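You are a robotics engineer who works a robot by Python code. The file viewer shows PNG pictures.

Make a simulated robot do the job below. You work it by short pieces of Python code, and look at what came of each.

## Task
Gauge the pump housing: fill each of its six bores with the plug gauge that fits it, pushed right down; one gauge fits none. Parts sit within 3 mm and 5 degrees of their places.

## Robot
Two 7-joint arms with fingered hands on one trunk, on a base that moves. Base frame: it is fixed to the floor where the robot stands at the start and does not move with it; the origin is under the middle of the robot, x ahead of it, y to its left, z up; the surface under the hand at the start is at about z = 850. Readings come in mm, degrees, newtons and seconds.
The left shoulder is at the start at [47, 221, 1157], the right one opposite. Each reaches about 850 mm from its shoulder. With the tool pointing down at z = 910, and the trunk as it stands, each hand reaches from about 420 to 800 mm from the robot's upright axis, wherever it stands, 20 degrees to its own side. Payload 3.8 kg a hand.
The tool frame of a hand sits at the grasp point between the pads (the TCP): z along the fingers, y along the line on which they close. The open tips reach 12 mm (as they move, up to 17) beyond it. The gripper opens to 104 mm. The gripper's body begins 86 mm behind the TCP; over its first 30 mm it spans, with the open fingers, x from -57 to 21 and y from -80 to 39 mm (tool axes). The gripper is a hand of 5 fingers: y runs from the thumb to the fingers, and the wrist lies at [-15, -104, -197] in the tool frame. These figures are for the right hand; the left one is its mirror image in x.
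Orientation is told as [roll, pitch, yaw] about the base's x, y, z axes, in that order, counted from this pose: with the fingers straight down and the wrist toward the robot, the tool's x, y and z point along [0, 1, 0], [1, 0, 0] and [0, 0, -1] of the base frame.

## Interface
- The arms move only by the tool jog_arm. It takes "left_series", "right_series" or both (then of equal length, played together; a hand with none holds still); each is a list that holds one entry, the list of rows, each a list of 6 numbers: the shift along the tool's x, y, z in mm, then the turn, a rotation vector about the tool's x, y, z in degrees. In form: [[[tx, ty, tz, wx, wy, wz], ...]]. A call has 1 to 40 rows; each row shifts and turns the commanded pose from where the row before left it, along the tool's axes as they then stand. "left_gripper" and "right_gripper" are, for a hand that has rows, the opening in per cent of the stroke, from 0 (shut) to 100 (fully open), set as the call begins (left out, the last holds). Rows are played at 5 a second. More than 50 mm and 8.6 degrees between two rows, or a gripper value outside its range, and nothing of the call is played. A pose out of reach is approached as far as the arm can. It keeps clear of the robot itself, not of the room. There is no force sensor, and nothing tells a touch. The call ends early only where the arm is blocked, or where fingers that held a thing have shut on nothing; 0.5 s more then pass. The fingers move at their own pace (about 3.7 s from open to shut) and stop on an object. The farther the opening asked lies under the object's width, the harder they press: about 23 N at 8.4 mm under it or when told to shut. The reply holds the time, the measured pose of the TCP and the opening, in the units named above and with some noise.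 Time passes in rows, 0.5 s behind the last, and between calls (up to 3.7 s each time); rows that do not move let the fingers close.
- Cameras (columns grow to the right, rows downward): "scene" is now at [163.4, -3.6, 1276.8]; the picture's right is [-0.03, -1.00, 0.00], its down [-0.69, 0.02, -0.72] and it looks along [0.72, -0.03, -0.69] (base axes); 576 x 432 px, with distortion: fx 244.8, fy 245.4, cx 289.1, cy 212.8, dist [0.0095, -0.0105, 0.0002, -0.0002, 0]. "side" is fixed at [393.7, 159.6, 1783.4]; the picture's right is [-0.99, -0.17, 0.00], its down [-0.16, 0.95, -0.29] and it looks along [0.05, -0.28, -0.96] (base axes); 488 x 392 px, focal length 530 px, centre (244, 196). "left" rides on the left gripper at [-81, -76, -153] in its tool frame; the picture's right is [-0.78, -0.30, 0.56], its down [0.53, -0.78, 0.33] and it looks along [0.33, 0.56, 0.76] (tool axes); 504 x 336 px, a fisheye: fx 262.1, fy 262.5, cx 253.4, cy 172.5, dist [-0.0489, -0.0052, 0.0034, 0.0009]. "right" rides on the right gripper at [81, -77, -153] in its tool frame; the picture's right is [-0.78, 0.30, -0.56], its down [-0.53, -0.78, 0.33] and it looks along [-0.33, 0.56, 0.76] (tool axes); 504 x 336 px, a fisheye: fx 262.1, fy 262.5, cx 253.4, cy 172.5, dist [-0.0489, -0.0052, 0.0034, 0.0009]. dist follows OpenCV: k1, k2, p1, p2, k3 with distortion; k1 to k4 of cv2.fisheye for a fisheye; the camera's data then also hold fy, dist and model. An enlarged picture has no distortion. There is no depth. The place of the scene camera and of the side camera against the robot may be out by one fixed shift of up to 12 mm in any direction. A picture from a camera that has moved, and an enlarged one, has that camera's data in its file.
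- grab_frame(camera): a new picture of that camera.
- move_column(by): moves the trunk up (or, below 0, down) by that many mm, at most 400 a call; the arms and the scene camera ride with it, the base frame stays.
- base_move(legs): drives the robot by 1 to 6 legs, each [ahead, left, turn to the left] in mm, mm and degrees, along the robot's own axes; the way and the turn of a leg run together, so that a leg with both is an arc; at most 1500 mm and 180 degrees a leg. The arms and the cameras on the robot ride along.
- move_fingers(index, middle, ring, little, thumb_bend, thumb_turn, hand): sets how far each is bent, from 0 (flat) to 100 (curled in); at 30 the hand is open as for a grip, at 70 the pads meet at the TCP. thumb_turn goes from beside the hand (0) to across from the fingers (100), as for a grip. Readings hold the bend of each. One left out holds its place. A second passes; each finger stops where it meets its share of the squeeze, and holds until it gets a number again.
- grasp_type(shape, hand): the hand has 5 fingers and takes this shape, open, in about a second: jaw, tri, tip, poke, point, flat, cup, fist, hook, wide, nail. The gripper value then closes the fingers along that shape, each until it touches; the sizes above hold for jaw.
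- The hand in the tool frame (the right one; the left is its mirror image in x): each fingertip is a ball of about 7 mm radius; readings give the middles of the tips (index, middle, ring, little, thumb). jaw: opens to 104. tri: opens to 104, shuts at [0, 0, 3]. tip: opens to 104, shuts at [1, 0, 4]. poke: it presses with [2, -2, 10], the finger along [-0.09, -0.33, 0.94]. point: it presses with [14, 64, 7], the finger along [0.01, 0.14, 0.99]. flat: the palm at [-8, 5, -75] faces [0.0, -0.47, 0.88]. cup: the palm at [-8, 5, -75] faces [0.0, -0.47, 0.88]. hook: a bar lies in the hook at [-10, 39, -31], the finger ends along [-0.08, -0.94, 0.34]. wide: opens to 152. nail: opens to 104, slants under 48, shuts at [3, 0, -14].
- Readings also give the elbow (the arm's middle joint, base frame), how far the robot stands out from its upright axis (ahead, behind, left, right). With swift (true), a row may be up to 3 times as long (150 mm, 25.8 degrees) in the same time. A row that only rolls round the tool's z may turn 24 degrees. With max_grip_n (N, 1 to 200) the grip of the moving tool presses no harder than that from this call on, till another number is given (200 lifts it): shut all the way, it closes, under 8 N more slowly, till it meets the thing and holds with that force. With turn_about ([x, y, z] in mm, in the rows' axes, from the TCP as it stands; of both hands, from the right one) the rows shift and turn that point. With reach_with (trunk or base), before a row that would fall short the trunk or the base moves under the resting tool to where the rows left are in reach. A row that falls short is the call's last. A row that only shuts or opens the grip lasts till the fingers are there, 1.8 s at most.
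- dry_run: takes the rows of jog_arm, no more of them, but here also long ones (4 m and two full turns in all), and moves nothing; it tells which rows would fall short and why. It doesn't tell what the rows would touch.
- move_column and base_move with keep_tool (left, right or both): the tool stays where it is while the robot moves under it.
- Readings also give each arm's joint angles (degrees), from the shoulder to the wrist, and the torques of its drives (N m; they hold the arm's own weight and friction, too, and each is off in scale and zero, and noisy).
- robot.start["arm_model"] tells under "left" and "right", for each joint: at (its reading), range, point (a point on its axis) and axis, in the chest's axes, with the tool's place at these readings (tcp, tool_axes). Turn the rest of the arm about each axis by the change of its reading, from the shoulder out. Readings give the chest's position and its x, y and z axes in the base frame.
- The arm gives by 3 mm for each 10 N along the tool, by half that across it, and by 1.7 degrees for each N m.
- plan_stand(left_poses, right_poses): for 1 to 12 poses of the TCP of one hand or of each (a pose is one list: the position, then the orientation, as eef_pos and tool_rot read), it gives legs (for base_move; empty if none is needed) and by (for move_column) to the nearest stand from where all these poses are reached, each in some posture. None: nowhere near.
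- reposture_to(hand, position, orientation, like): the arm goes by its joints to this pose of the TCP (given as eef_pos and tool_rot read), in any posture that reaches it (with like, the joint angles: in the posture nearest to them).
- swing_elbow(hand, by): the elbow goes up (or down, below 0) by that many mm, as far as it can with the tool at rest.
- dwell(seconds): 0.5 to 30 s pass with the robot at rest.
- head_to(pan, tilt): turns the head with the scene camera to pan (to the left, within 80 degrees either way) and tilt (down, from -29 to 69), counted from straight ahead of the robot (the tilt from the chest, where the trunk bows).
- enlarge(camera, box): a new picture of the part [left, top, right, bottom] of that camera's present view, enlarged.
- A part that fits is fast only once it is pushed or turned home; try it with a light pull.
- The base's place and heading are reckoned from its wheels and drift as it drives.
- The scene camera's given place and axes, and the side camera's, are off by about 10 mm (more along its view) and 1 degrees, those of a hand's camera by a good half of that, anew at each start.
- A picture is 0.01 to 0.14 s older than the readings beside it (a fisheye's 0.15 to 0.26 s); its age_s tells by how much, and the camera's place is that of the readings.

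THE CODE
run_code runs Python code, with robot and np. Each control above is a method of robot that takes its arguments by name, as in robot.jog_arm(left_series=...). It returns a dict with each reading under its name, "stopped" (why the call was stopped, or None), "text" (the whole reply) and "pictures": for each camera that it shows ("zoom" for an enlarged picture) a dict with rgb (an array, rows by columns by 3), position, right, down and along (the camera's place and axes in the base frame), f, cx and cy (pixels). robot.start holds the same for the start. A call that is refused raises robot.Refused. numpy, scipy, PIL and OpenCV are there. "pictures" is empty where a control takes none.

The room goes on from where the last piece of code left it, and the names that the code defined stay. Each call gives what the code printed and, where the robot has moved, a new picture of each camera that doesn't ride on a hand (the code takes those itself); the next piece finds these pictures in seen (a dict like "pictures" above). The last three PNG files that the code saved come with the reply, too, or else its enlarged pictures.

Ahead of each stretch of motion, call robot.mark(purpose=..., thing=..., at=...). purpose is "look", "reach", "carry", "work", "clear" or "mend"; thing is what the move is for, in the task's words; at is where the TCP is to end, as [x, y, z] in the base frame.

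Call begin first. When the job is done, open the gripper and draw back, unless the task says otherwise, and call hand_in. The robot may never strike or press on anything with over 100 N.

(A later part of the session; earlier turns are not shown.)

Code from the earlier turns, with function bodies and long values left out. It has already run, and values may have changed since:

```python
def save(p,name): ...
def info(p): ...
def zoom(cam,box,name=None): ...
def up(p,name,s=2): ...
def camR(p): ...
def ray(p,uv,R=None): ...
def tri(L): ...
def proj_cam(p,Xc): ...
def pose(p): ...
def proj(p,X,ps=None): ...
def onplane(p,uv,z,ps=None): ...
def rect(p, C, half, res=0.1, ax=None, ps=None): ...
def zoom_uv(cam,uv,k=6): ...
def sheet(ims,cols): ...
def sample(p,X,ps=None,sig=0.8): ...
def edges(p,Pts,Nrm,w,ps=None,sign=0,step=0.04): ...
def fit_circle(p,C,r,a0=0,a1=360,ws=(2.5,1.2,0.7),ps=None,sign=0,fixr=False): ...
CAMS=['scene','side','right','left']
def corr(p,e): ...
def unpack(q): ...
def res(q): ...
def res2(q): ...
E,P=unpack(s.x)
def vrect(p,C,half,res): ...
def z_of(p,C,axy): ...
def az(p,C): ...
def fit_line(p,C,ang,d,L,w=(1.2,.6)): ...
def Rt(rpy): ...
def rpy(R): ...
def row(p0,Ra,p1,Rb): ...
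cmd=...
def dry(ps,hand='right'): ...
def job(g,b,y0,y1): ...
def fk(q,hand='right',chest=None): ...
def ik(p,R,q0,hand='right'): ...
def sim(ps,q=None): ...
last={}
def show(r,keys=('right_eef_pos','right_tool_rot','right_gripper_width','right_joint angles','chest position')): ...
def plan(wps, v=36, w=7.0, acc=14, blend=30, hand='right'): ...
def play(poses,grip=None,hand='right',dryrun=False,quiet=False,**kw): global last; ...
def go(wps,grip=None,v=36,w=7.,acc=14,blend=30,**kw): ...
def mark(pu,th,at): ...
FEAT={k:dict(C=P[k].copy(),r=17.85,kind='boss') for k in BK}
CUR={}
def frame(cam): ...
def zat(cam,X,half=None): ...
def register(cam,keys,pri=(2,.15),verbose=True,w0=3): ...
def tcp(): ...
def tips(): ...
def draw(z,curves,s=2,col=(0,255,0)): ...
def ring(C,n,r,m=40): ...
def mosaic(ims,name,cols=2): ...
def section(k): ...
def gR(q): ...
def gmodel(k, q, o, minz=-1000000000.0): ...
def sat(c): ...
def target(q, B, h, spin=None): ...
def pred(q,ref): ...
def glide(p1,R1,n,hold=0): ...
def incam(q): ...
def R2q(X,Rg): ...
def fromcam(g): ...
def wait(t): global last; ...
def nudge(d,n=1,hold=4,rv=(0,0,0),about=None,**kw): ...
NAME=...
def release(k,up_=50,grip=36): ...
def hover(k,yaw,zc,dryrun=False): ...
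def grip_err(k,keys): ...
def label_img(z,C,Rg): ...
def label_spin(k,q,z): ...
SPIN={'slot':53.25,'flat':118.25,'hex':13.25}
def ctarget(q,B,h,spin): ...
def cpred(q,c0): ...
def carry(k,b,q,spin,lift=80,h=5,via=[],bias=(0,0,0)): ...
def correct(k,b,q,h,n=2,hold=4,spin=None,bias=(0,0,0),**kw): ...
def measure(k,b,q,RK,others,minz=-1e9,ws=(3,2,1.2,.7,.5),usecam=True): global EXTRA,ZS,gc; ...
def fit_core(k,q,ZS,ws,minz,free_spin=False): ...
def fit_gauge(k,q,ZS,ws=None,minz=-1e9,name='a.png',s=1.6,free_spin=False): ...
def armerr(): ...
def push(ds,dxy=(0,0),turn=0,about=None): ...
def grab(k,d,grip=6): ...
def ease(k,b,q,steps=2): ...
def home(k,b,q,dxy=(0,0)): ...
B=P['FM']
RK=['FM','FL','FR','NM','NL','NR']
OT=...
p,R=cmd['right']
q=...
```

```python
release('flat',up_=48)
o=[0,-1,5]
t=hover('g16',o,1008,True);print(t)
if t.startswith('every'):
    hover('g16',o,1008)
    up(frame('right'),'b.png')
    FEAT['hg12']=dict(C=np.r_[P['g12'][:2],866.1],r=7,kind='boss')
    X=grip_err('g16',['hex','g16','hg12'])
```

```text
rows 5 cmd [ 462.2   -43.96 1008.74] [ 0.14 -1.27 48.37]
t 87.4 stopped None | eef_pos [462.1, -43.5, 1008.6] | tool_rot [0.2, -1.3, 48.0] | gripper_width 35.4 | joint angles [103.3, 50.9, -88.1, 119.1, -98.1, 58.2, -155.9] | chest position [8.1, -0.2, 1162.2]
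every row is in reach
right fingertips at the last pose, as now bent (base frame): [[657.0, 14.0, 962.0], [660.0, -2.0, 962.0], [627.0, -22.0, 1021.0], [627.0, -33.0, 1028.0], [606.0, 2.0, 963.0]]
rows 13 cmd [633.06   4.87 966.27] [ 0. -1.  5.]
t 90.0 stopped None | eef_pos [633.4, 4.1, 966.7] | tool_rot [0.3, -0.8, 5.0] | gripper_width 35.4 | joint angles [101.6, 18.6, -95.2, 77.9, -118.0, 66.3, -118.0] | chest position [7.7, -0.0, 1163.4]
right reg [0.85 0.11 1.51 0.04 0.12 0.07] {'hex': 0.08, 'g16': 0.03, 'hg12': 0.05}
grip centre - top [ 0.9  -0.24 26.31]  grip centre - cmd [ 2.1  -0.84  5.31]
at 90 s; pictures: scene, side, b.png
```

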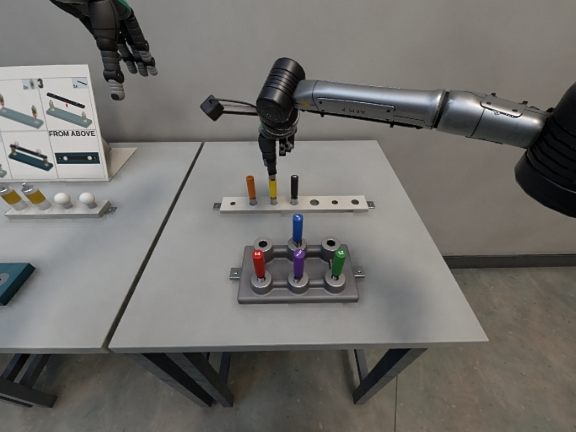

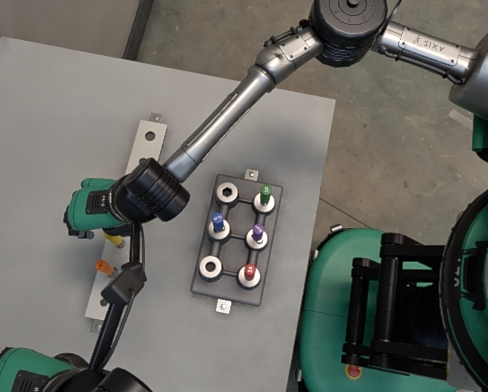

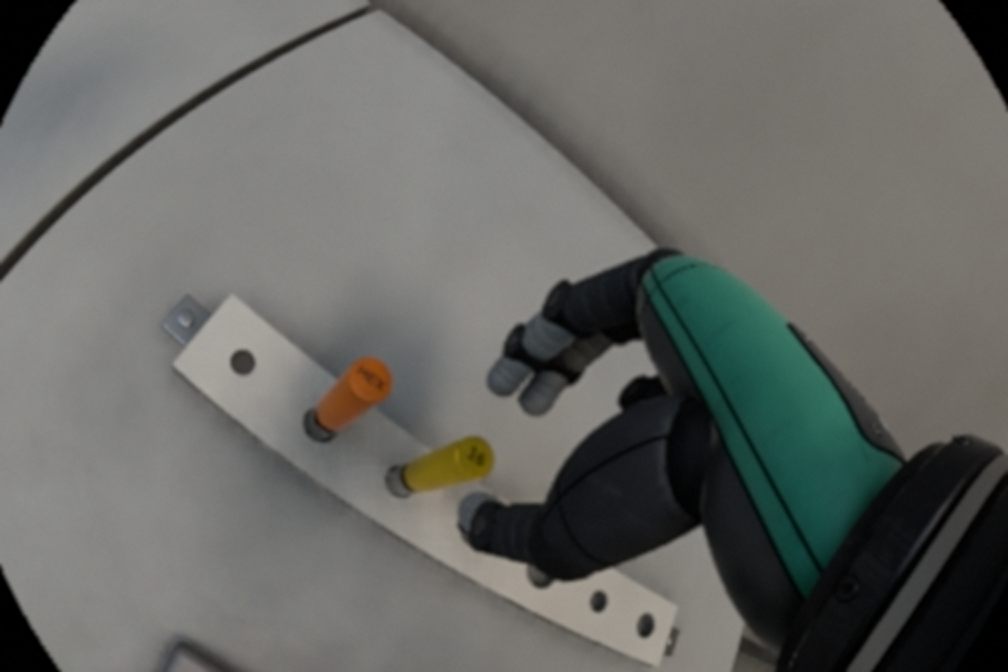

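```python
G=P['g16'];d=G-[0,0,13.5]-X
grab('g16',d)
register('scene',['FL','FR','NL','NM','NR','hex']);register('right',['hex','hg12','hg14'])
EXTRA=[];ZS=[zat('scene',G-[0,0,45],45),zat('right',G-[0,0,35],38)]
q=fit_gauge('g16',np.r_[G-[0,0,91],0,0,-1.7],ZS,minz=868);gc=incam(q);print(q[:3]-G,q[3:],gc[0]);ae=armerr()
```

```text
rows 5 cmd [632.16   5.11 926.47] [ 0. -1.  5.]
t 91.3 stopped None | eef_pos [632.3, 3.0, 926.1] | tool_rot [0.3, -0.7, 4.7] | gripper_width 34.0 | joint angles [98.4, 18.4, -97.3, 77.7, -121.2, 63.3, -115.6] | chest position [7.7, -0.0, 1163.4]
rows 2 cmd [632.16   5.11 926.47] [ 0. -1.  5.]
t 92.6 stopped None | eef_pos [632.4, 3.3, 926.3] | tool_rot [0.3, -0.8, 5.0] | gripper_width 14.5 | joint angles [98.4, 18.4, -97.3, 77.7, -121.3, 63.3, -115.6] | chest position [7.7, 0.1, 1163.4]
[[8.0, 11.9, 2.7], [-9.0, 12.9, 3.4], [-24.6, -7.7, -61.2], [-35.5, -7.8, -67.1], [1.5, -11.0, 1.4]] [67.0, 66.0, 99.0, 100.0, 65.0, 100.0]
scene reg [-0.04  0.13  0.25 -0.02  0.01  0.01] {'FL': 0.05, 'FR': 0.1, 'NL': 0.04, 'NM': 0.08, 'NR': 0.04, 'hex': 0.01}
right reg [ 0.3  -0.32  1.44  0.14  0.12 -0.07] {'hex': 0.05, 'hg12': 0.03, 'hg14': 0.02}
   scores [192, 191, 192] 192
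   {'hb': (27, -0.2, 0.2), 'hs': (48, -0.2, 0.2), 'ps': (13, -0.15, 0.15), 'pt': (27, 0.05, 0.05)}
   {'hb': (26, -0.05, 0.05), 'hs': (69, -0.09, 0.1), 'ht': (28, -0.01, 0.02), 'ps': (19, 0.0, 0.05), 'pt': (26, 0.05, 0.05)}
[ -0.73   0.38 -90.61] [-0.33  1.1  -1.7 ] [-40.68  62.85 244.42]
arm error at tip [-2.01 -1.07  2.45]
at 93 s; pictures: scene, side, a.png
```

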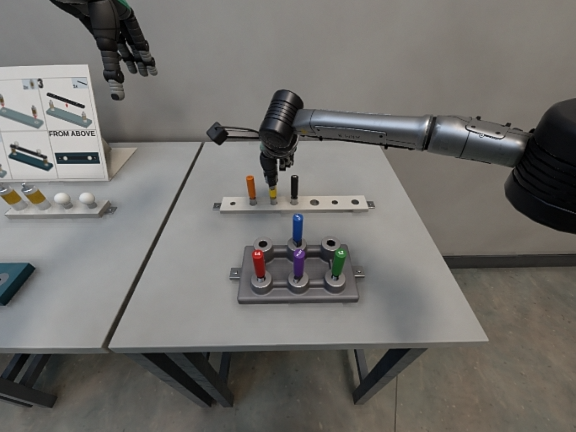

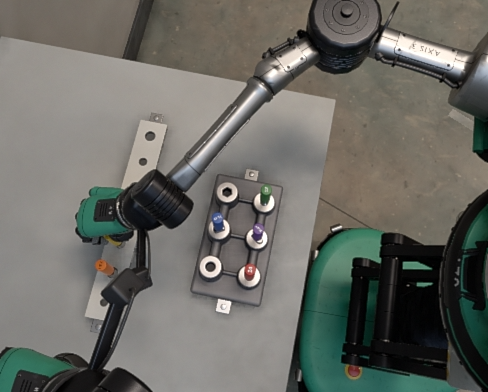

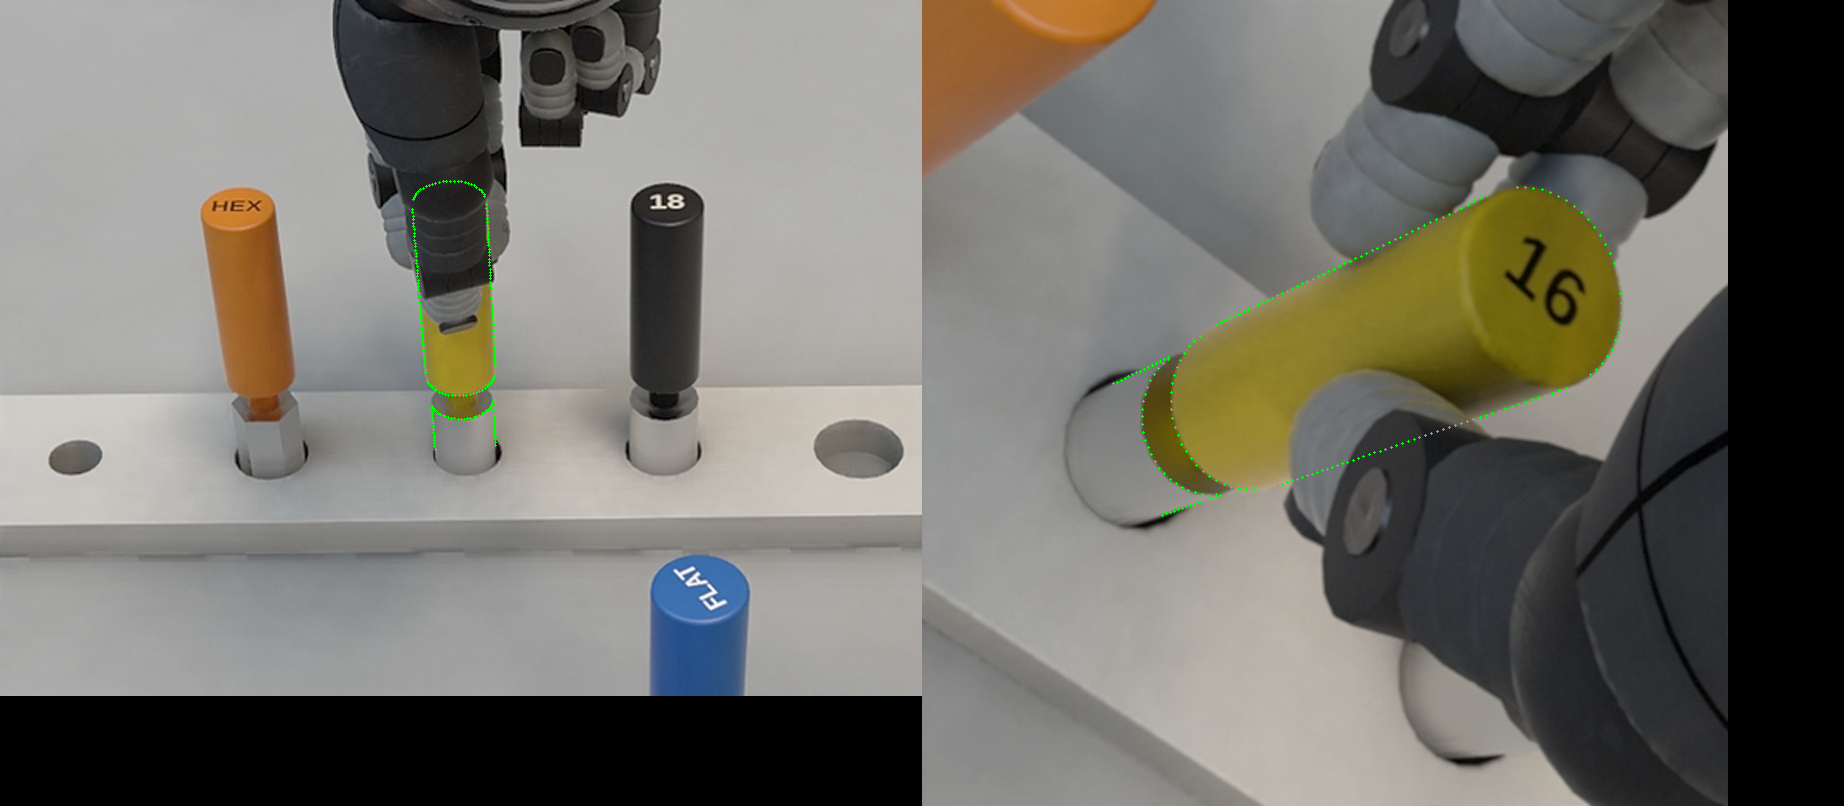

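```python
B=P['FL']
q=carry('g16','FL',q,q[5],h=4,bias=(-1,.2,2.3))
for c in CAMS: frame(c)
up(CUR['right'],'b.png')
RK=['FL','NL','NM','hex','hg12'];OT={'scene':['FL','FR','NL','NM','NR'],'side':['FL','NL','NR','hex','g18','hslot']}
q=measure('g16','FL',q,RK,OT);armerr()
```

```text
rows 16 cmd [464.14  23.62 985.32] [ 0.24 -2.12  4.99]
t 96.0 stopped None | eef_pos [463.9, 23.3, 985.3] | tool_rot [0.4, -1.7, 4.8] | gripper_width 13.2 | joint angles [106.5, 27.4, -94.7, 116.5, -121.9, 82.6, -92.1] | chest position [7.7, -0.0, 1163.4]
[[9.8, 10.9, 3.2], [-9.0, 12.9, 3.4], [-24.5, -4.5, -64.6], [-37.3, -6.5, -69.4], [1.5, -11.0, 1.4]]
right reg [-1.13 -0.19 -0.97  0.13 -0.22 -0.  ] {'FL': 0.06, 'NL': 0.13, 'NM': 0.11, 'hex': 0.06, 'hg12': 0.07}
scene reg [-0.17  0.27  0.14 -0.05 -0.01 -0.  ] {'FL': 0.06, 'FR': 0.07, 'NL': 0.05, 'NM': 0.09, 'NR': 0.05}
side reg [ 1.44 -0.58  0.1   0.04  0.09 -0.03] {'FL': 0.21, 'NL': 0.22, 'NR': 0.16, 'hex': 0.12, 'g18': 0.13, 'hslot': 0.19}
   scores [310, 309, 310] 310
   {'hb': (26, -0.23, 0.23), 'hs': (62, -0.03, 0.08), 'ht': (2, 0.19, 0.19), 'pb': (26, -0.2, 0.2), 'ps': (49, -0.1, 0.1), 'pt': (26, 0.1, 0.1)}
   {'hb': (26, -0.05, 0.05), 'hs': (70, -0.15, 0.15), 'ht': (28, -0.1, 0.1), 'pb': (26, -0.01, 0.06), 'ps': (43, -0.05, 0.05), 'pt': (26, 0.05, 0.07)}
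   {'hb': (19, 0.15, 0.3), 'hs': (10, -0.33, 0.33), 'pb': (26, 0.1, 0.16), 'ps': (16, 0.05, 0.27), 'pt': (23, -0.2, 0.3)}
tip-bore [-1.59 -0.08  4.73] tilt,spin [-0.56 -0.66 -1.69] in cam [-39.99  62.68 244.03] meas-cmd [-0.24 -0.32 -0.02]
arm error at tip [-2.76 -1.04  0.1 ]
at 96 s; pictures: scene, side, b.png, a.png
```

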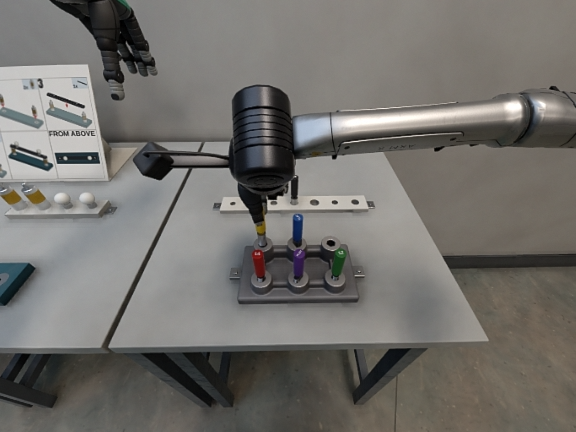

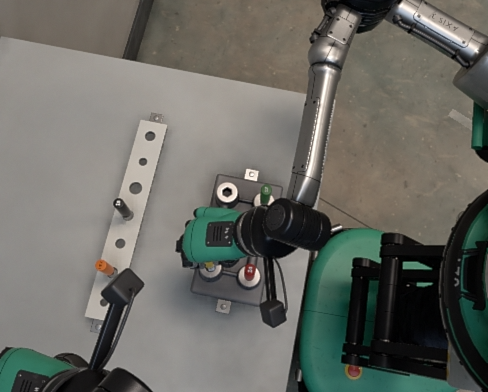

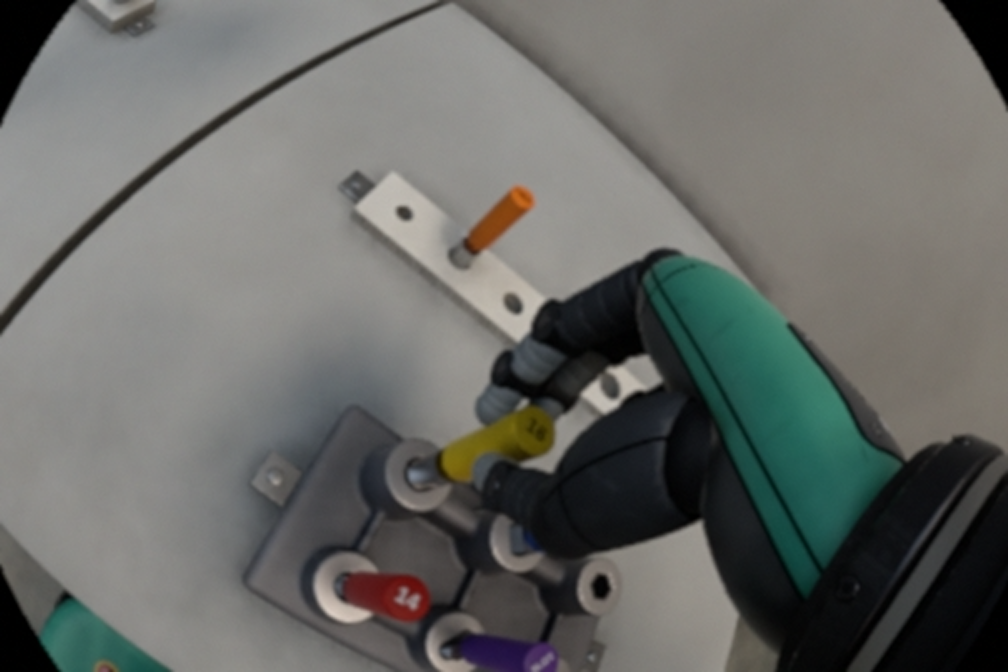

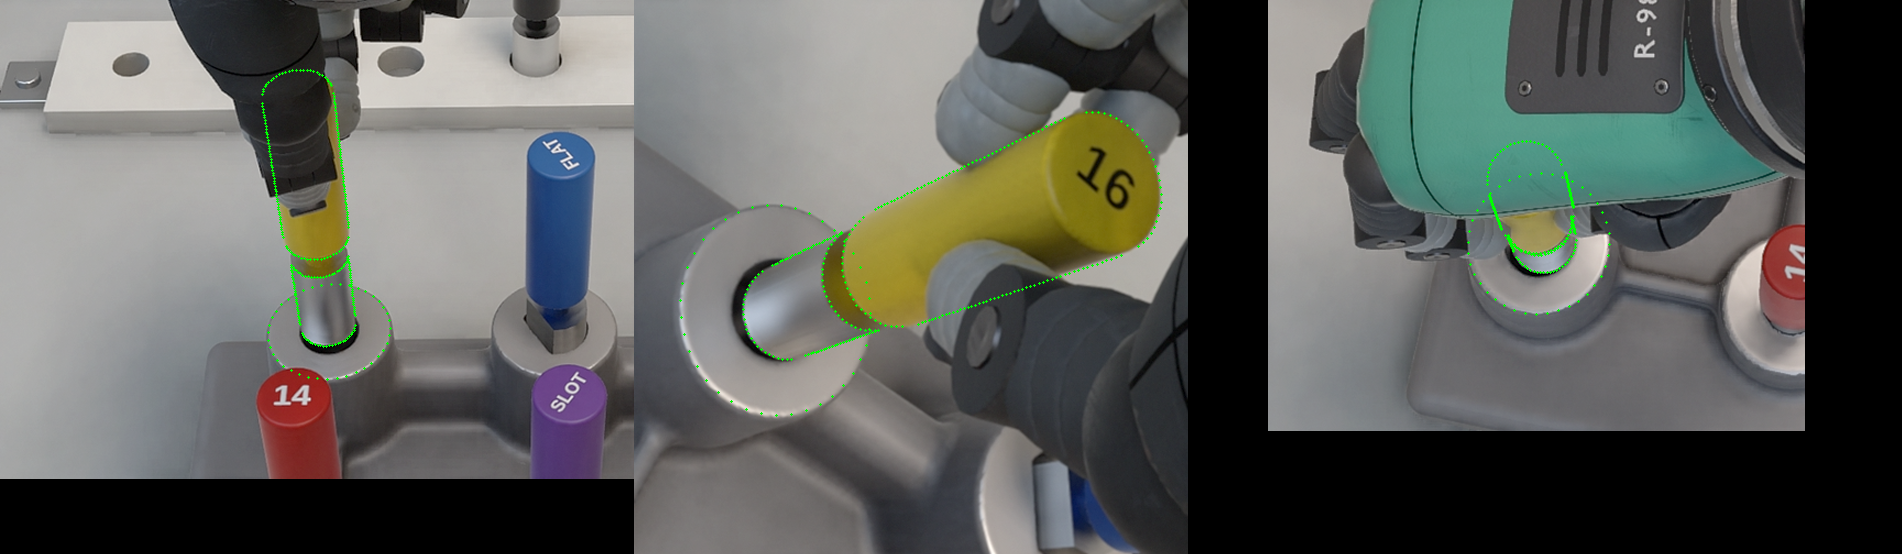

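```python
OT={'scene':['FL','FM','FR','NL','NM','NR']}
mark('work',NAME['g16'],cmd['right'][0]-[0,0,25])
nudge([1.0,0,-3.6],n=2,hold=3)
q=measure('g16','FL',q,RK,OT);armerr()
if np.hypot(*(q[:2]-B[:2]))<1.3 and q[2]-B[2]<1.5: q=ease('g16','FL',q,1)
```

```text
rows 5 cmd [465.14  23.62 981.72] [ 0.24 -2.12  4.99]
t 97.1 stopped None | eef_pos [465.0, 22.5, 981.3] | tool_rot [0.4, -1.7, 4.8] | gripper_width 13.0 | joint angles [106.2, 27.4, -95.0, 116.5, -122.4, 82.3, -92.0] | chest position [7.7, 0.1, 1163.4]
right reg [-0.41 -0.77 -0.51  0.14 -0.13  0.09] {'FL': 0.08, 'NL': 0.13, 'NM': 0.1, 'hex': 0.08, 'hg12': 0.08}
scene reg [ 0.02  0.28  0.18 -0.04  0.01  0.  ] {'FL': 0.07, 'FM': 0.14, 'FR': 0.09, 'NL': 0.05, 'NM': 0.09, 'NR': 0.03}
   scores [276, 277, 277] 278
   {'hb': (26, -0.25, 0.25), 'hs': (62, -0.04, 0.09), 'ht': (4, 0.11, 0.26), 'pb': (26, 0.18, 0.23), 'ps': (49, -0.05, 0.1), 'pt': (26, 0.03, 0.05)}
   {'hb': (26, -0.05, 0.05), 'hs': (70, -0.15, 0.15), 'ht': (29, -0.05, 0.05), 'pb': (26, -0.05, 0.05), 'ps': (44, -0.03, 0.05), 'pt': (26, 0.05, 0.05)}
tip-bore [-0.65 -0.74  0.42] tilt,spin [-0.72 -0.51 -1.69] in cam [-39.95  62.96 244.41] meas-cmd [-0.14 -1.12 -0.42]
arm error at tip [-2.85 -1.4  -0.25]
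rows 5 cmd [465.69  24.25 980.2 ] [ 0.24 -2.12  4.99]
t 98.2 stopped None | eef_pos [464.4, 24.9, 981.1] | tool_rot [0.4, -1.7, 4.8] | gripper_width 12.9 | joint angles [106.0, 27.2, -95.1, 116.2, -122.6, 82.2, -91.9] | chest position [7.7, -0.0, 1163.4]
right reg [-1.74 -0.79 -1.57  0.17 -0.26  0.05] {'FL': 0.08, 'NL': 0.19, 'NM': 0.16, 'hex': 0.04, 'hg12': 0.05}
scene reg [-0.01  0.31  0.15 -0.04  0.01 -0.  ] {'FL': 0.06, 'FM': 0.15, 'FR': 0.09, 'NL': 0.05, 'NM': 0.1, 'NR': 0.03}
   scores [239, 238, 238] 238
   {'hb': (26, -0.25, 0.25), 'hs': (65, -0.05, 0.1), 'ht': (4, 0.15, 0.15), 'ps': (48, -0.1, 0.14), 'pt': (26, 0.01, 0.04)}
   {'hb': (26, -0.05, 0.05), 'hs': (70, -0.15, 0.16), 'ht': (29, -0.15, 0.15), 'ps': (42, -0.03, 0.06), 'pt': (26, 0.03, 0.05)}
tip-bore [ 0.05  0.36 -0.88] tilt,spin [-0.6  -0.46 -1.69] in cam [-39.97  62.97 244.19] meas-cmd [-1.29  0.65  0.9 ]
arm error at tip [-2.56 -1.   -0.17]
[15.86, -0.75, 8.19, -0.74, -0.76, -0.05, 0.19]
at 98 s; pictures: scene, side, a.png
```

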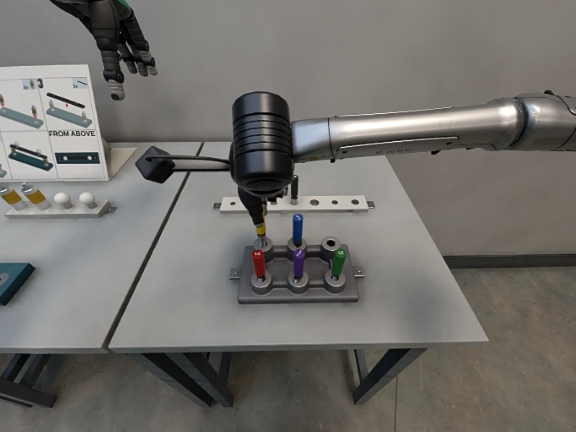

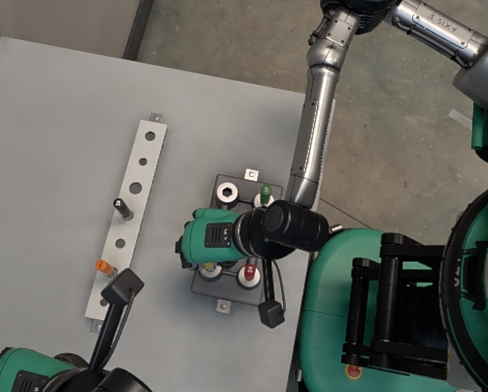

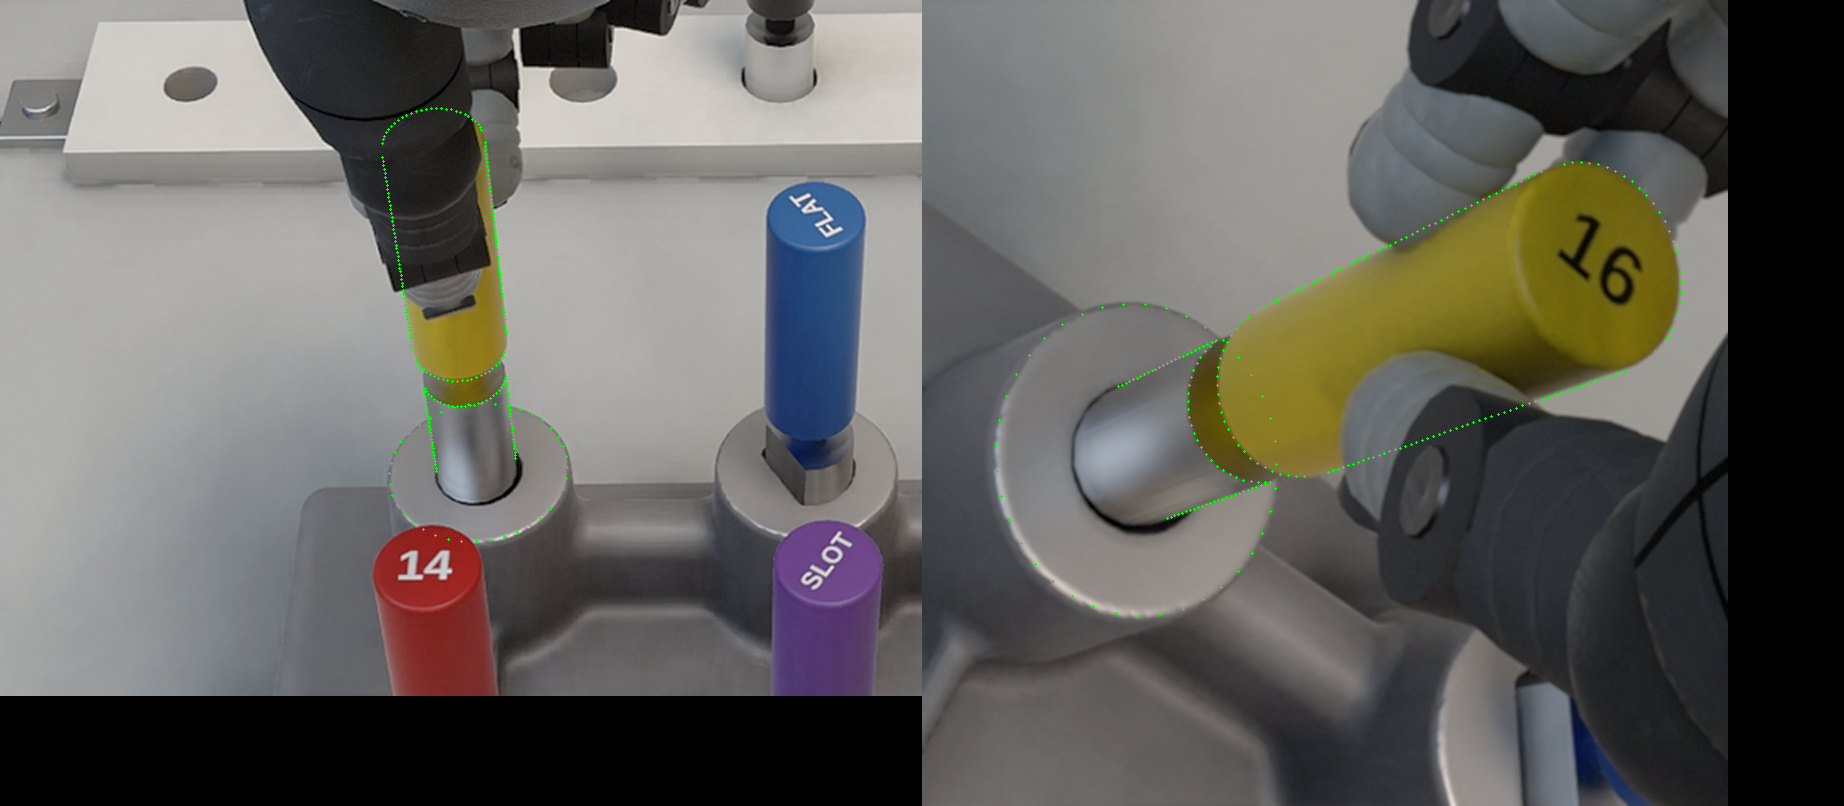

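```python
push([1.2,3.5,7.5,12,16,19,21,21],dxy=(.4,-.6))
q=measure('g16','FL',q,RK,OT,minz=B[2]+1.5);armerr()
```

```text
rows 8 cmd [466.09  23.65 959.2 ] [ 0.24 -2.12  4.99]
t 100.0 stopped None | eef_pos [463.8, 24.2, 961.8] | tool_rot [0.4, -2.5, 4.8] | gripper_width 13.0 | joint angles [104.4, 27.1, -97.1, 116.5, -125.8, 81.0, -90.5] | chest position [7.2, 0.5, 1162.7]
[[9.8, 10.9, 3.2], [-9.0, 12.9, 3.4], [-24.7, -4.0, -65.3], [-37.3, -6.5, -69.4], [0.0, -11.0, 2.2]] [14.4, -0.85, 6.74, -0.9, -0.56, 0.03, 0.14]
right reg [ 0.32 -0.55 -0.76  0.11 -0.18  0.15] {'FL': 0.14, 'NL': 0.24, 'NM': 0.16, 'hex': 0.07, 'hg12': 0.06}
scene reg [ 0.1   0.33  0.17 -0.04  0.02 -0.  ] {'FL': 0.07, 'FM': 0.17, 'FR': 0.09, 'NL': 0.04, 'NM': 0.1, 'NR': 0.03}
   scores [180, 179, 180] 178
   {'hb': (26, -0.25, 0.25), 'hs': (63, -0.09, 0.15), 'ht': (4, 0.23, 0.23), 'ps': (16, -0.04, 0.2), 'pt': (25, 0.05, 0.05)}
   {'hb': (25, -0.1, 0.1), 'hs': (70, -0.16, 0.19), 'ht': (29, -0.04, 0.04), 'ps': (9, 0.0, 0.1), 'pt': (26, 0.05, 0.05)}
tip-bore [  0.2   -0.42 -19.17] tilt,spin [-0.68 -0.32 -1.6 ] in cam [-40.16  63.54 243.01] meas-cmd [-2.29  0.55  2.6 ]
arm error at tip [-1.6  -1.32  1.98]
at 100 s; pictures: scene, side, a.png
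```

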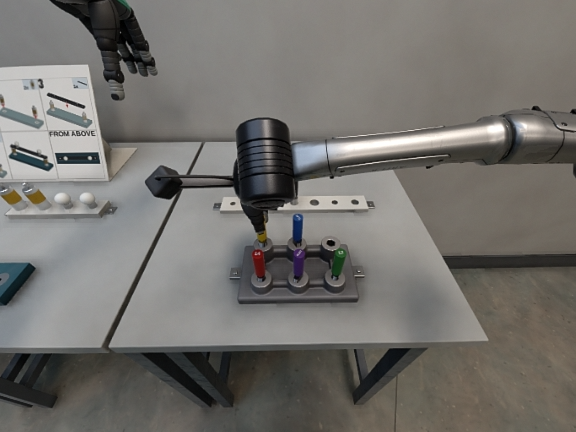

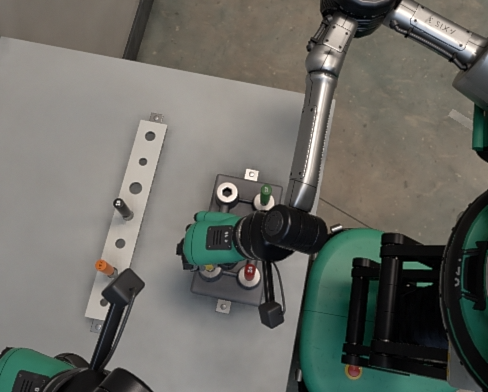

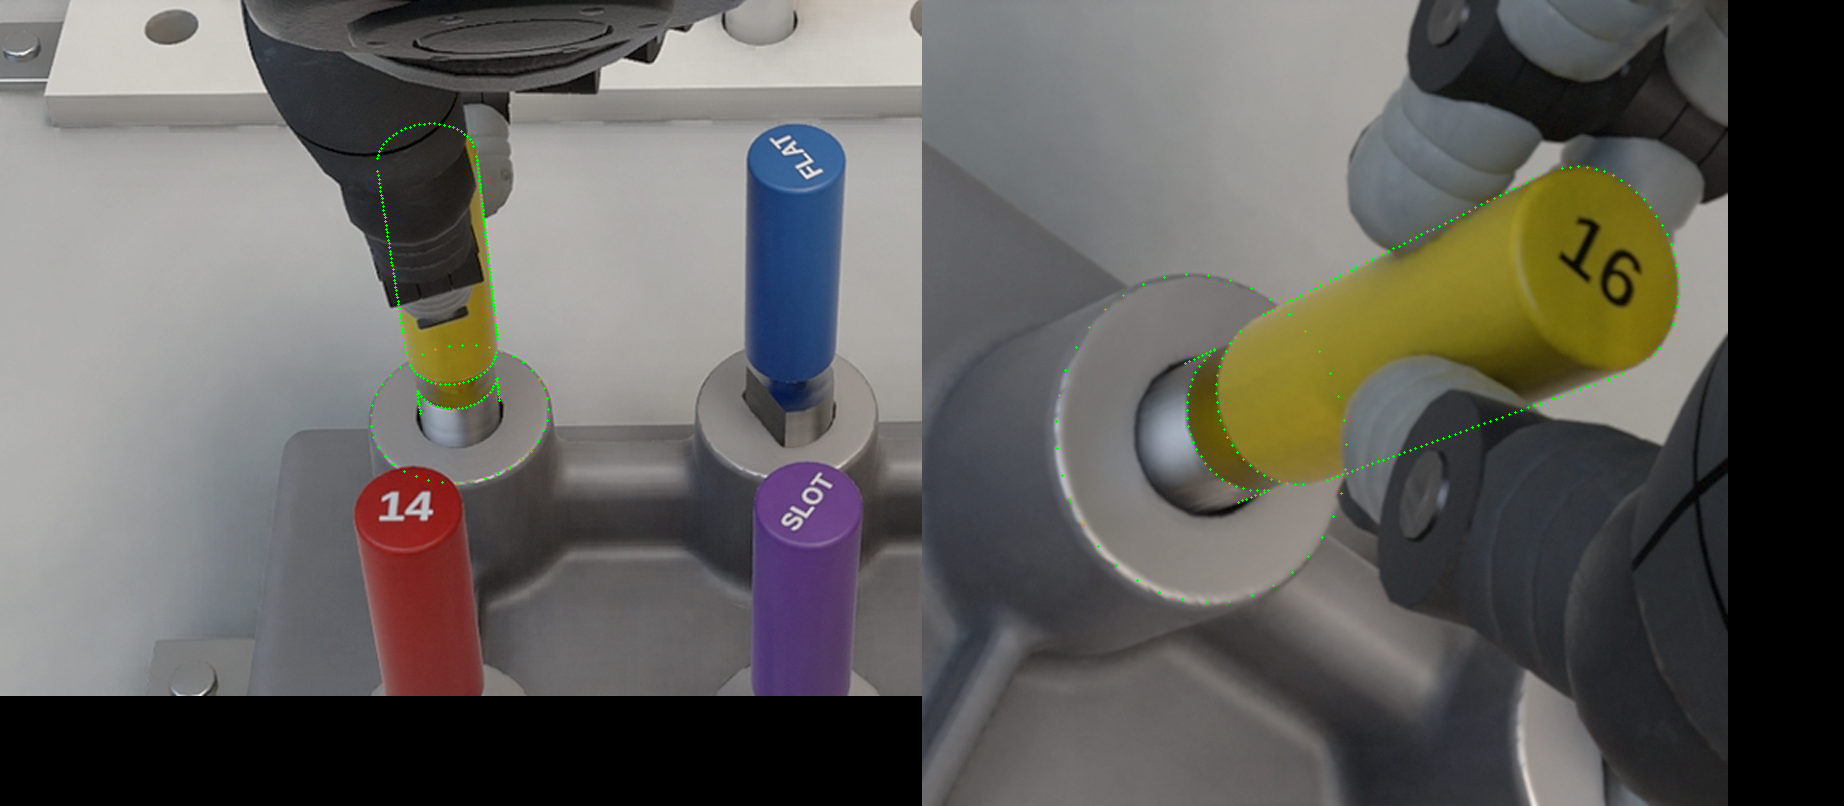

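```python
release('g16',up_=48)
o=[0,-1,2]
t=hover('hex',o,1005,True);print(t)
if t.startswith('every'):
    hover('hex',o,1005)
    up(frame('right'),'b.png')
    X=grip_err('hex',['hex','hg12','hslot','g18'])
```

```text
rows 5 cmd [ 466.09   23.65 1007.2 ] [ 0.24 -2.12  4.99]
t 102.6 stopped None | eef_pos [466.1, 23.5, 1008.5] | tool_rot [0.2, -2.3, 4.8] | gripper_width 37.0 | joint angles [108.2, 27.2, -92.7, 115.7, -119.6, 83.8, -93.7] | chest position [7.5, 0.3, 1163.7]
every row is in reach
right fingertips at the last pose, as now bent (base frame): [[660.0, 66.0, 963.0], [661.0, 49.0, 964.0], [627.0, 30.0, 1022.0], [627.0, 19.0, 1028.0], [608.0, 55.0, 963.0]]
rows 12 cmd [634.64  56.88 966.27] [ 0. -1.  2.]
t 105.0 stopped None | eef_pos [634.2, 56.6, 966.0] | tool_rot [-0.1, -1.0, 1.9] | gripper_width 36.8 | joint angles [101.4, 8.2, -95.2, 69.0, -119.0, 69.0, -114.0] | chest position [7.5, 0.3, 1163.7]
right reg [ 1.67  2.01  0.06 -0.05  0.22 -0.03] {'hex': 0.15, 'hg12': 0.09, 'hslot': 0.18, 'g18': 0.35}
grip centre - top [ 1.15 -0.42 25.34]  grip centre - cmd [ 2.35 -1.02  4.34]
at 105 s; pictures: scene, side, b.png
```

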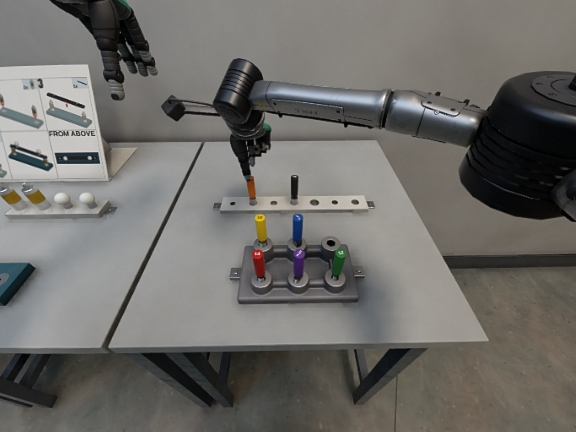

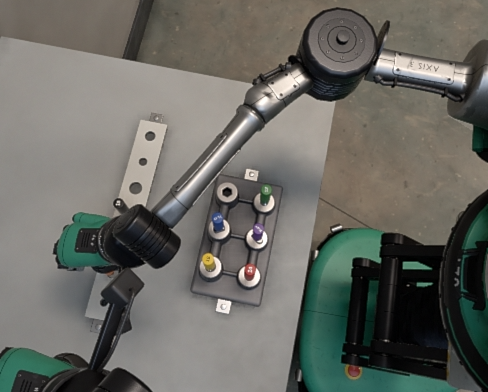

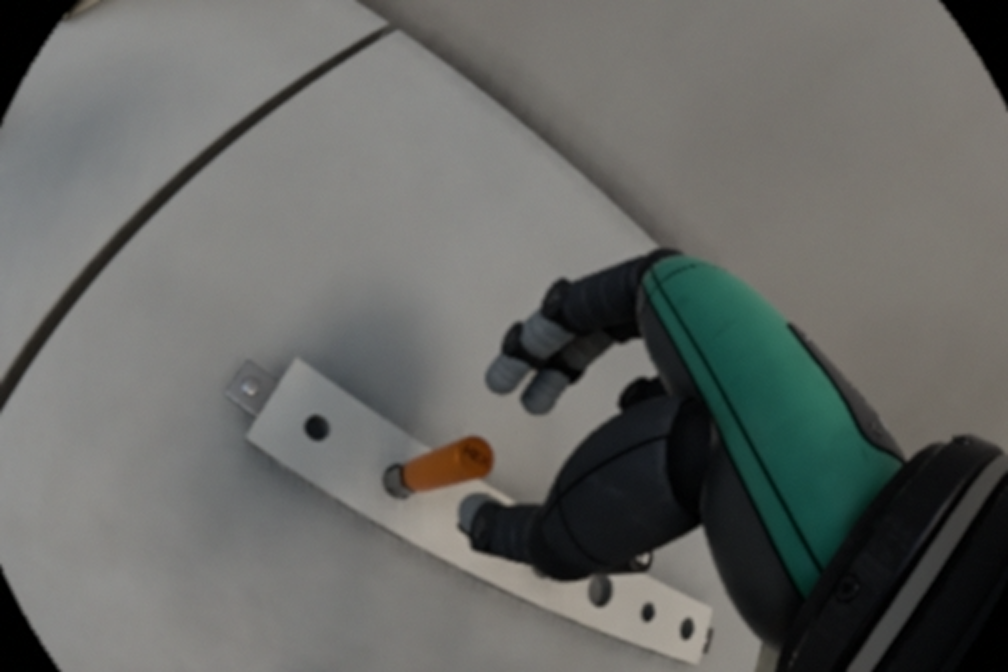

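```python
G=P['hex'];d=G-[0,0,13.5]-X
grab('hex',d)
register('scene',['FL','FM','FR','NL','NM','NR','g18']);register('right',['hg12','hg14'])
EXTRA=[];ZS=[zat('scene',G-[0,0,45],45),zat('right',G-[0,0,35],38)]
q=fit_gauge('hex',np.r_[G-[0,0,91],0,0,-1.7],ZS,minz=868);gc=incam(q);print(q[:3]-G,q[3:],gc[0]);ae=armerr()
```

```text
rows 5 cmd [633.5   57.3  927.44] [ 0. -1.  2.]
t 106.5 stopped None | eef_pos [633.4, 56.5, 927.9] | tool_rot [-0.1, -1.0, 1.9] | gripper_width 33.5 | joint angles [98.3, 7.8, -97.5, 68.7, -121.7, 66.1, -111.6] | chest position [7.4, 0.4, 1163.7]
rows 2 cmd [633.5   57.3  927.44] [ 0. -1.  2.]
t 108.0 stopped None | eef_pos [633.5, 56.7, 927.7] | tool_rot [-0.1, -1.0, 1.9] | gripper_width 12.1 | joint angles [98.3, 7.8, -97.5, 68.7, -121.7, 66.1, -111.6] | chest position [7.5, 0.4, 1163.7]
[[9.2, 9.9, 2.9], [-8.0, 14.7, 3.5], [-25.0, -7.5, -61.8], [-36.2, -6.1, -66.3], [0.9, -11.7, 1.9]] [69.0, 65.0, 99.0, 100.0, 65.0, 100.0]
scene reg [ 0.34  0.43  0.4  -0.04  0.06 -0.03] {'FL': 0.08, 'FM': 0.13, 'FR': 0.12, 'NL': 0.04, 'NM': 0.1, 'NR': 0.04, 'g18': 0.01}
right reg [-0.09  0.69 -0.69  0.06  0.01 -0.06] {'hg12': 0.01, 'hg14': 0.01}
   label spin [-3.54 -3.59 -3.52  0.89  0.88  0.89]
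   scores [187, 187, 186] 186
   {'hb': (27, -0.26, 0.26), 'hs': (65, -0.14, 0.17), 'ht': (12, -0.04, 0.1), 'ps': (21, -0.15, 0.2), 'pt': (30, 0.03, 0.08)}
   {'hb': (25, 0.07, 0.07), 'hs': (67, -0.09, 0.15), 'ht': (29, 0.01, 0.01), 'ps': (17, 0.04, 0.06), 'pt': (21, 0.21, 0.21)}
[ -0.77   0.21 -91.36] [ 0.52  0.54 -3.54] [-41.33  63.34 244.67]
arm error at tip [-1.38 -1.48  1.47]
at 108 s; pictures: scene, side, a.png
```

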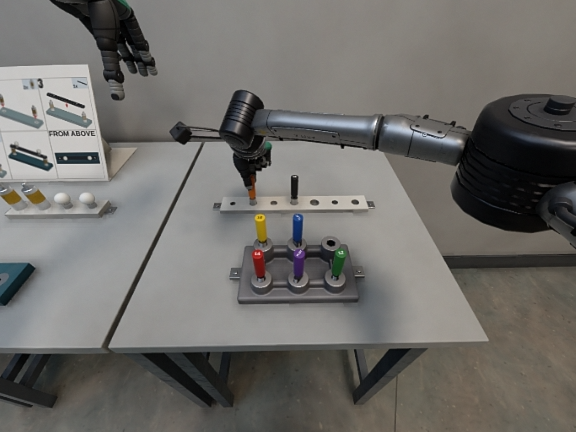

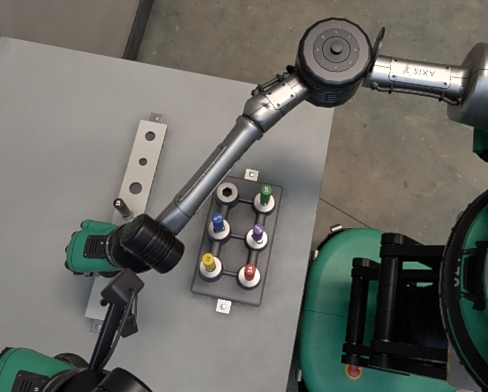

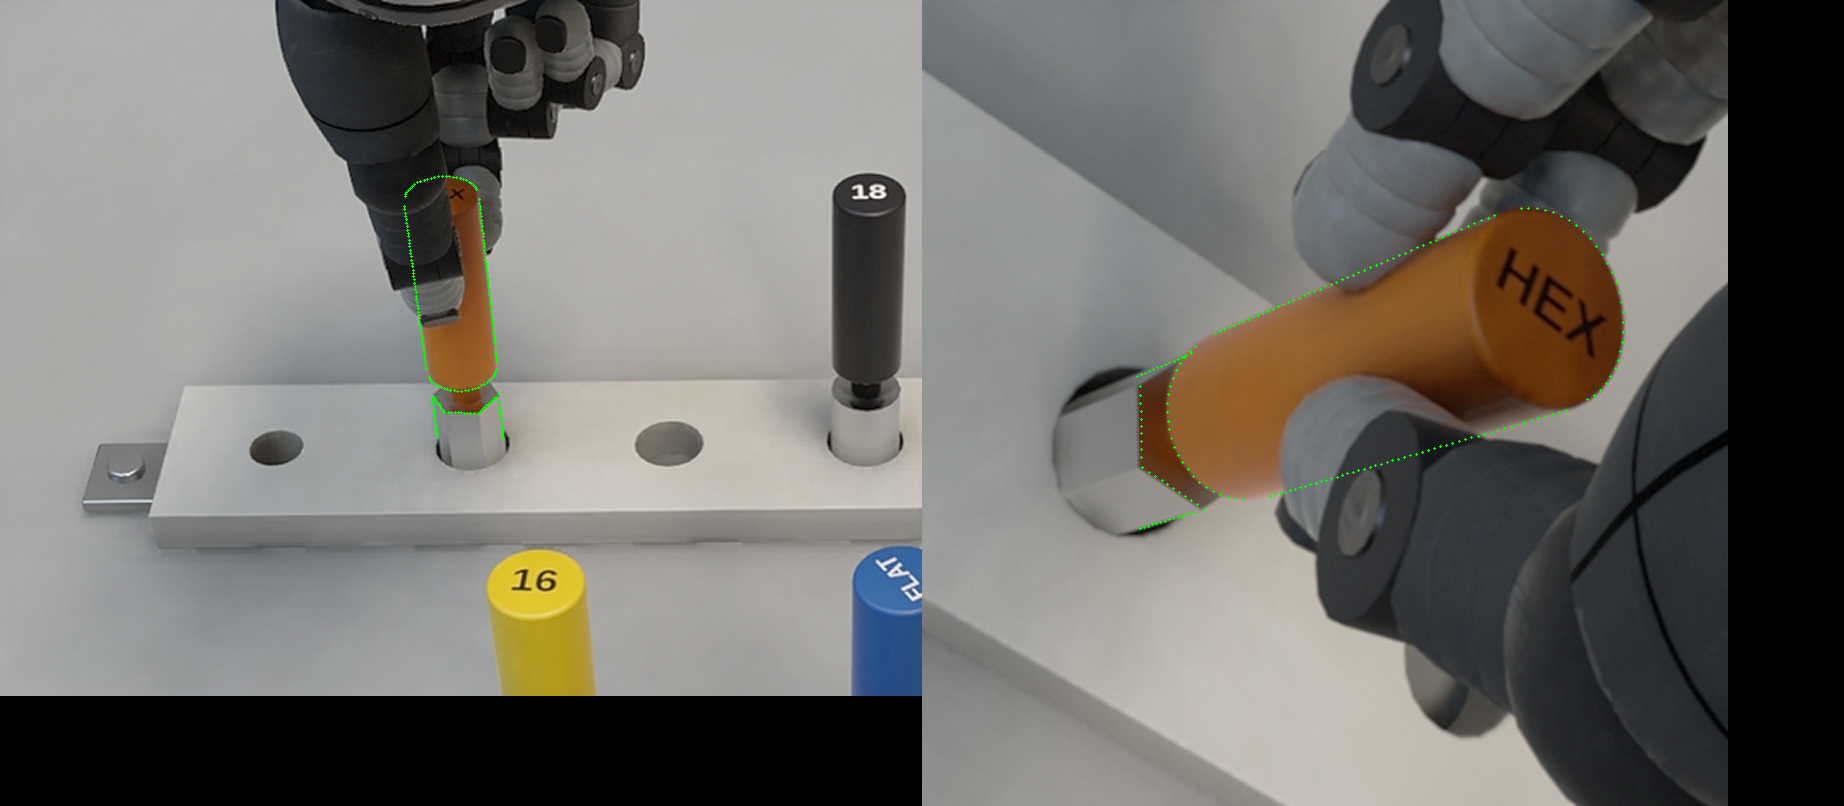

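```python
B=P['FR']
q=carry('hex','FR',q,SPIN['hex'],h=4,lift=84,bias=(.6,0,1.7))
for c in CAMS: frame(c)
up(CUR['right'],'b.png')
RK=['FR','FM','FL','NL','NM','NR','g18'];OT={'scene':['FL','FM','FR','NL','NM','NR'],'side':['FL','FM','NL','NM','g18']}
q=measure('hex','FR',q,RK,OT);armerr()
```

```text
rows 18 cmd [ 461.81 -107.33  986.42] [-0.54 -1.52 18.8 ]
t 111.7 stopped None | eef_pos [461.8, -106.6, 986.6] | tool_rot [-0.4, -1.6, 18.7] | gripper_width 11.1 | joint angles [106.2, 58.6, -94.7, 129.2, -117.2, 66.9, -121.4] | chest position [7.7, 0.3, 1163.2]
[[10.1, 7.7, 3.3], [-8.8, 13.4, 2.5], [-24.9, -4.8, -64.9], [-37.2, -5.0, -70.1], [-0.4, -12.5, 1.8]]
right reg [ 0.24  0.98 -0.29 -0.03 -0.06 -0.08] {'FR': 0.07, 'FM': 0.06, 'FL': 0.08, 'NL': 0.05, 'NM': 0.09, 'NR': 0.11, 'g18': 0.0}
scene reg [-0.01  0.29  0.26 -0.04  0.01 -0.02] {'FL': 0.08, 'FM': 0.16, 'FR': 0.07, 'NL': 0.04, 'NM': 0.12, 'NR': 0.04}
side reg [-0.84  0.01 -0.22 -0.01 -0.05  0.02] {'FL': 0.06, 'FM': 0.27, 'NL': 0.09, 'NM': 0.1, 'g18': 0.08}
   label spin [16.05 16.01 16.07  0.92  0.9   0.92]
   scores [409, 402, 401] 401
   {'hb': (26, -0.26, 0.26), 'hs': (60, 0.05, 0.1), 'ht': (26, 0.0, 0.1), 'pb': (21, -0.26, 0.26), 'ps': (43, 0.0, 0.05), 'pt': (20, 0.12, 0.12)}
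   {'hb': (25, -0.0, 0.05), 'hs': (65, -0.1, 0.1), 'ht': (29, 0.0, 0.05), 'pb': (30, 0.04, 0.05), 'ps': (40, 0.1, 0.1), 'pt': (30, 0.2, 0.2)}
   {'hb': (17, 0.05, 0.05), 'hs': (64, -0.15, 0.19), 'ht': (3, 0.12, 0.12), 'pb': (21, -0.1, 0.1), 'ps': (51, 0.05, 0.05), 'pt': (17, -0.0, 0.05)}
tip-bore [ 0.05 -1.92  3.75] tilt,spin [-1.35 -0.35 16.05] in cam [-39.65  65.21 245.79] meas-cmd [-0.01  0.73  0.18]
arm error at tip [-2.01 -1.08  0.06]
at 112 s; pictures: scene, side, b.png, a.png
```

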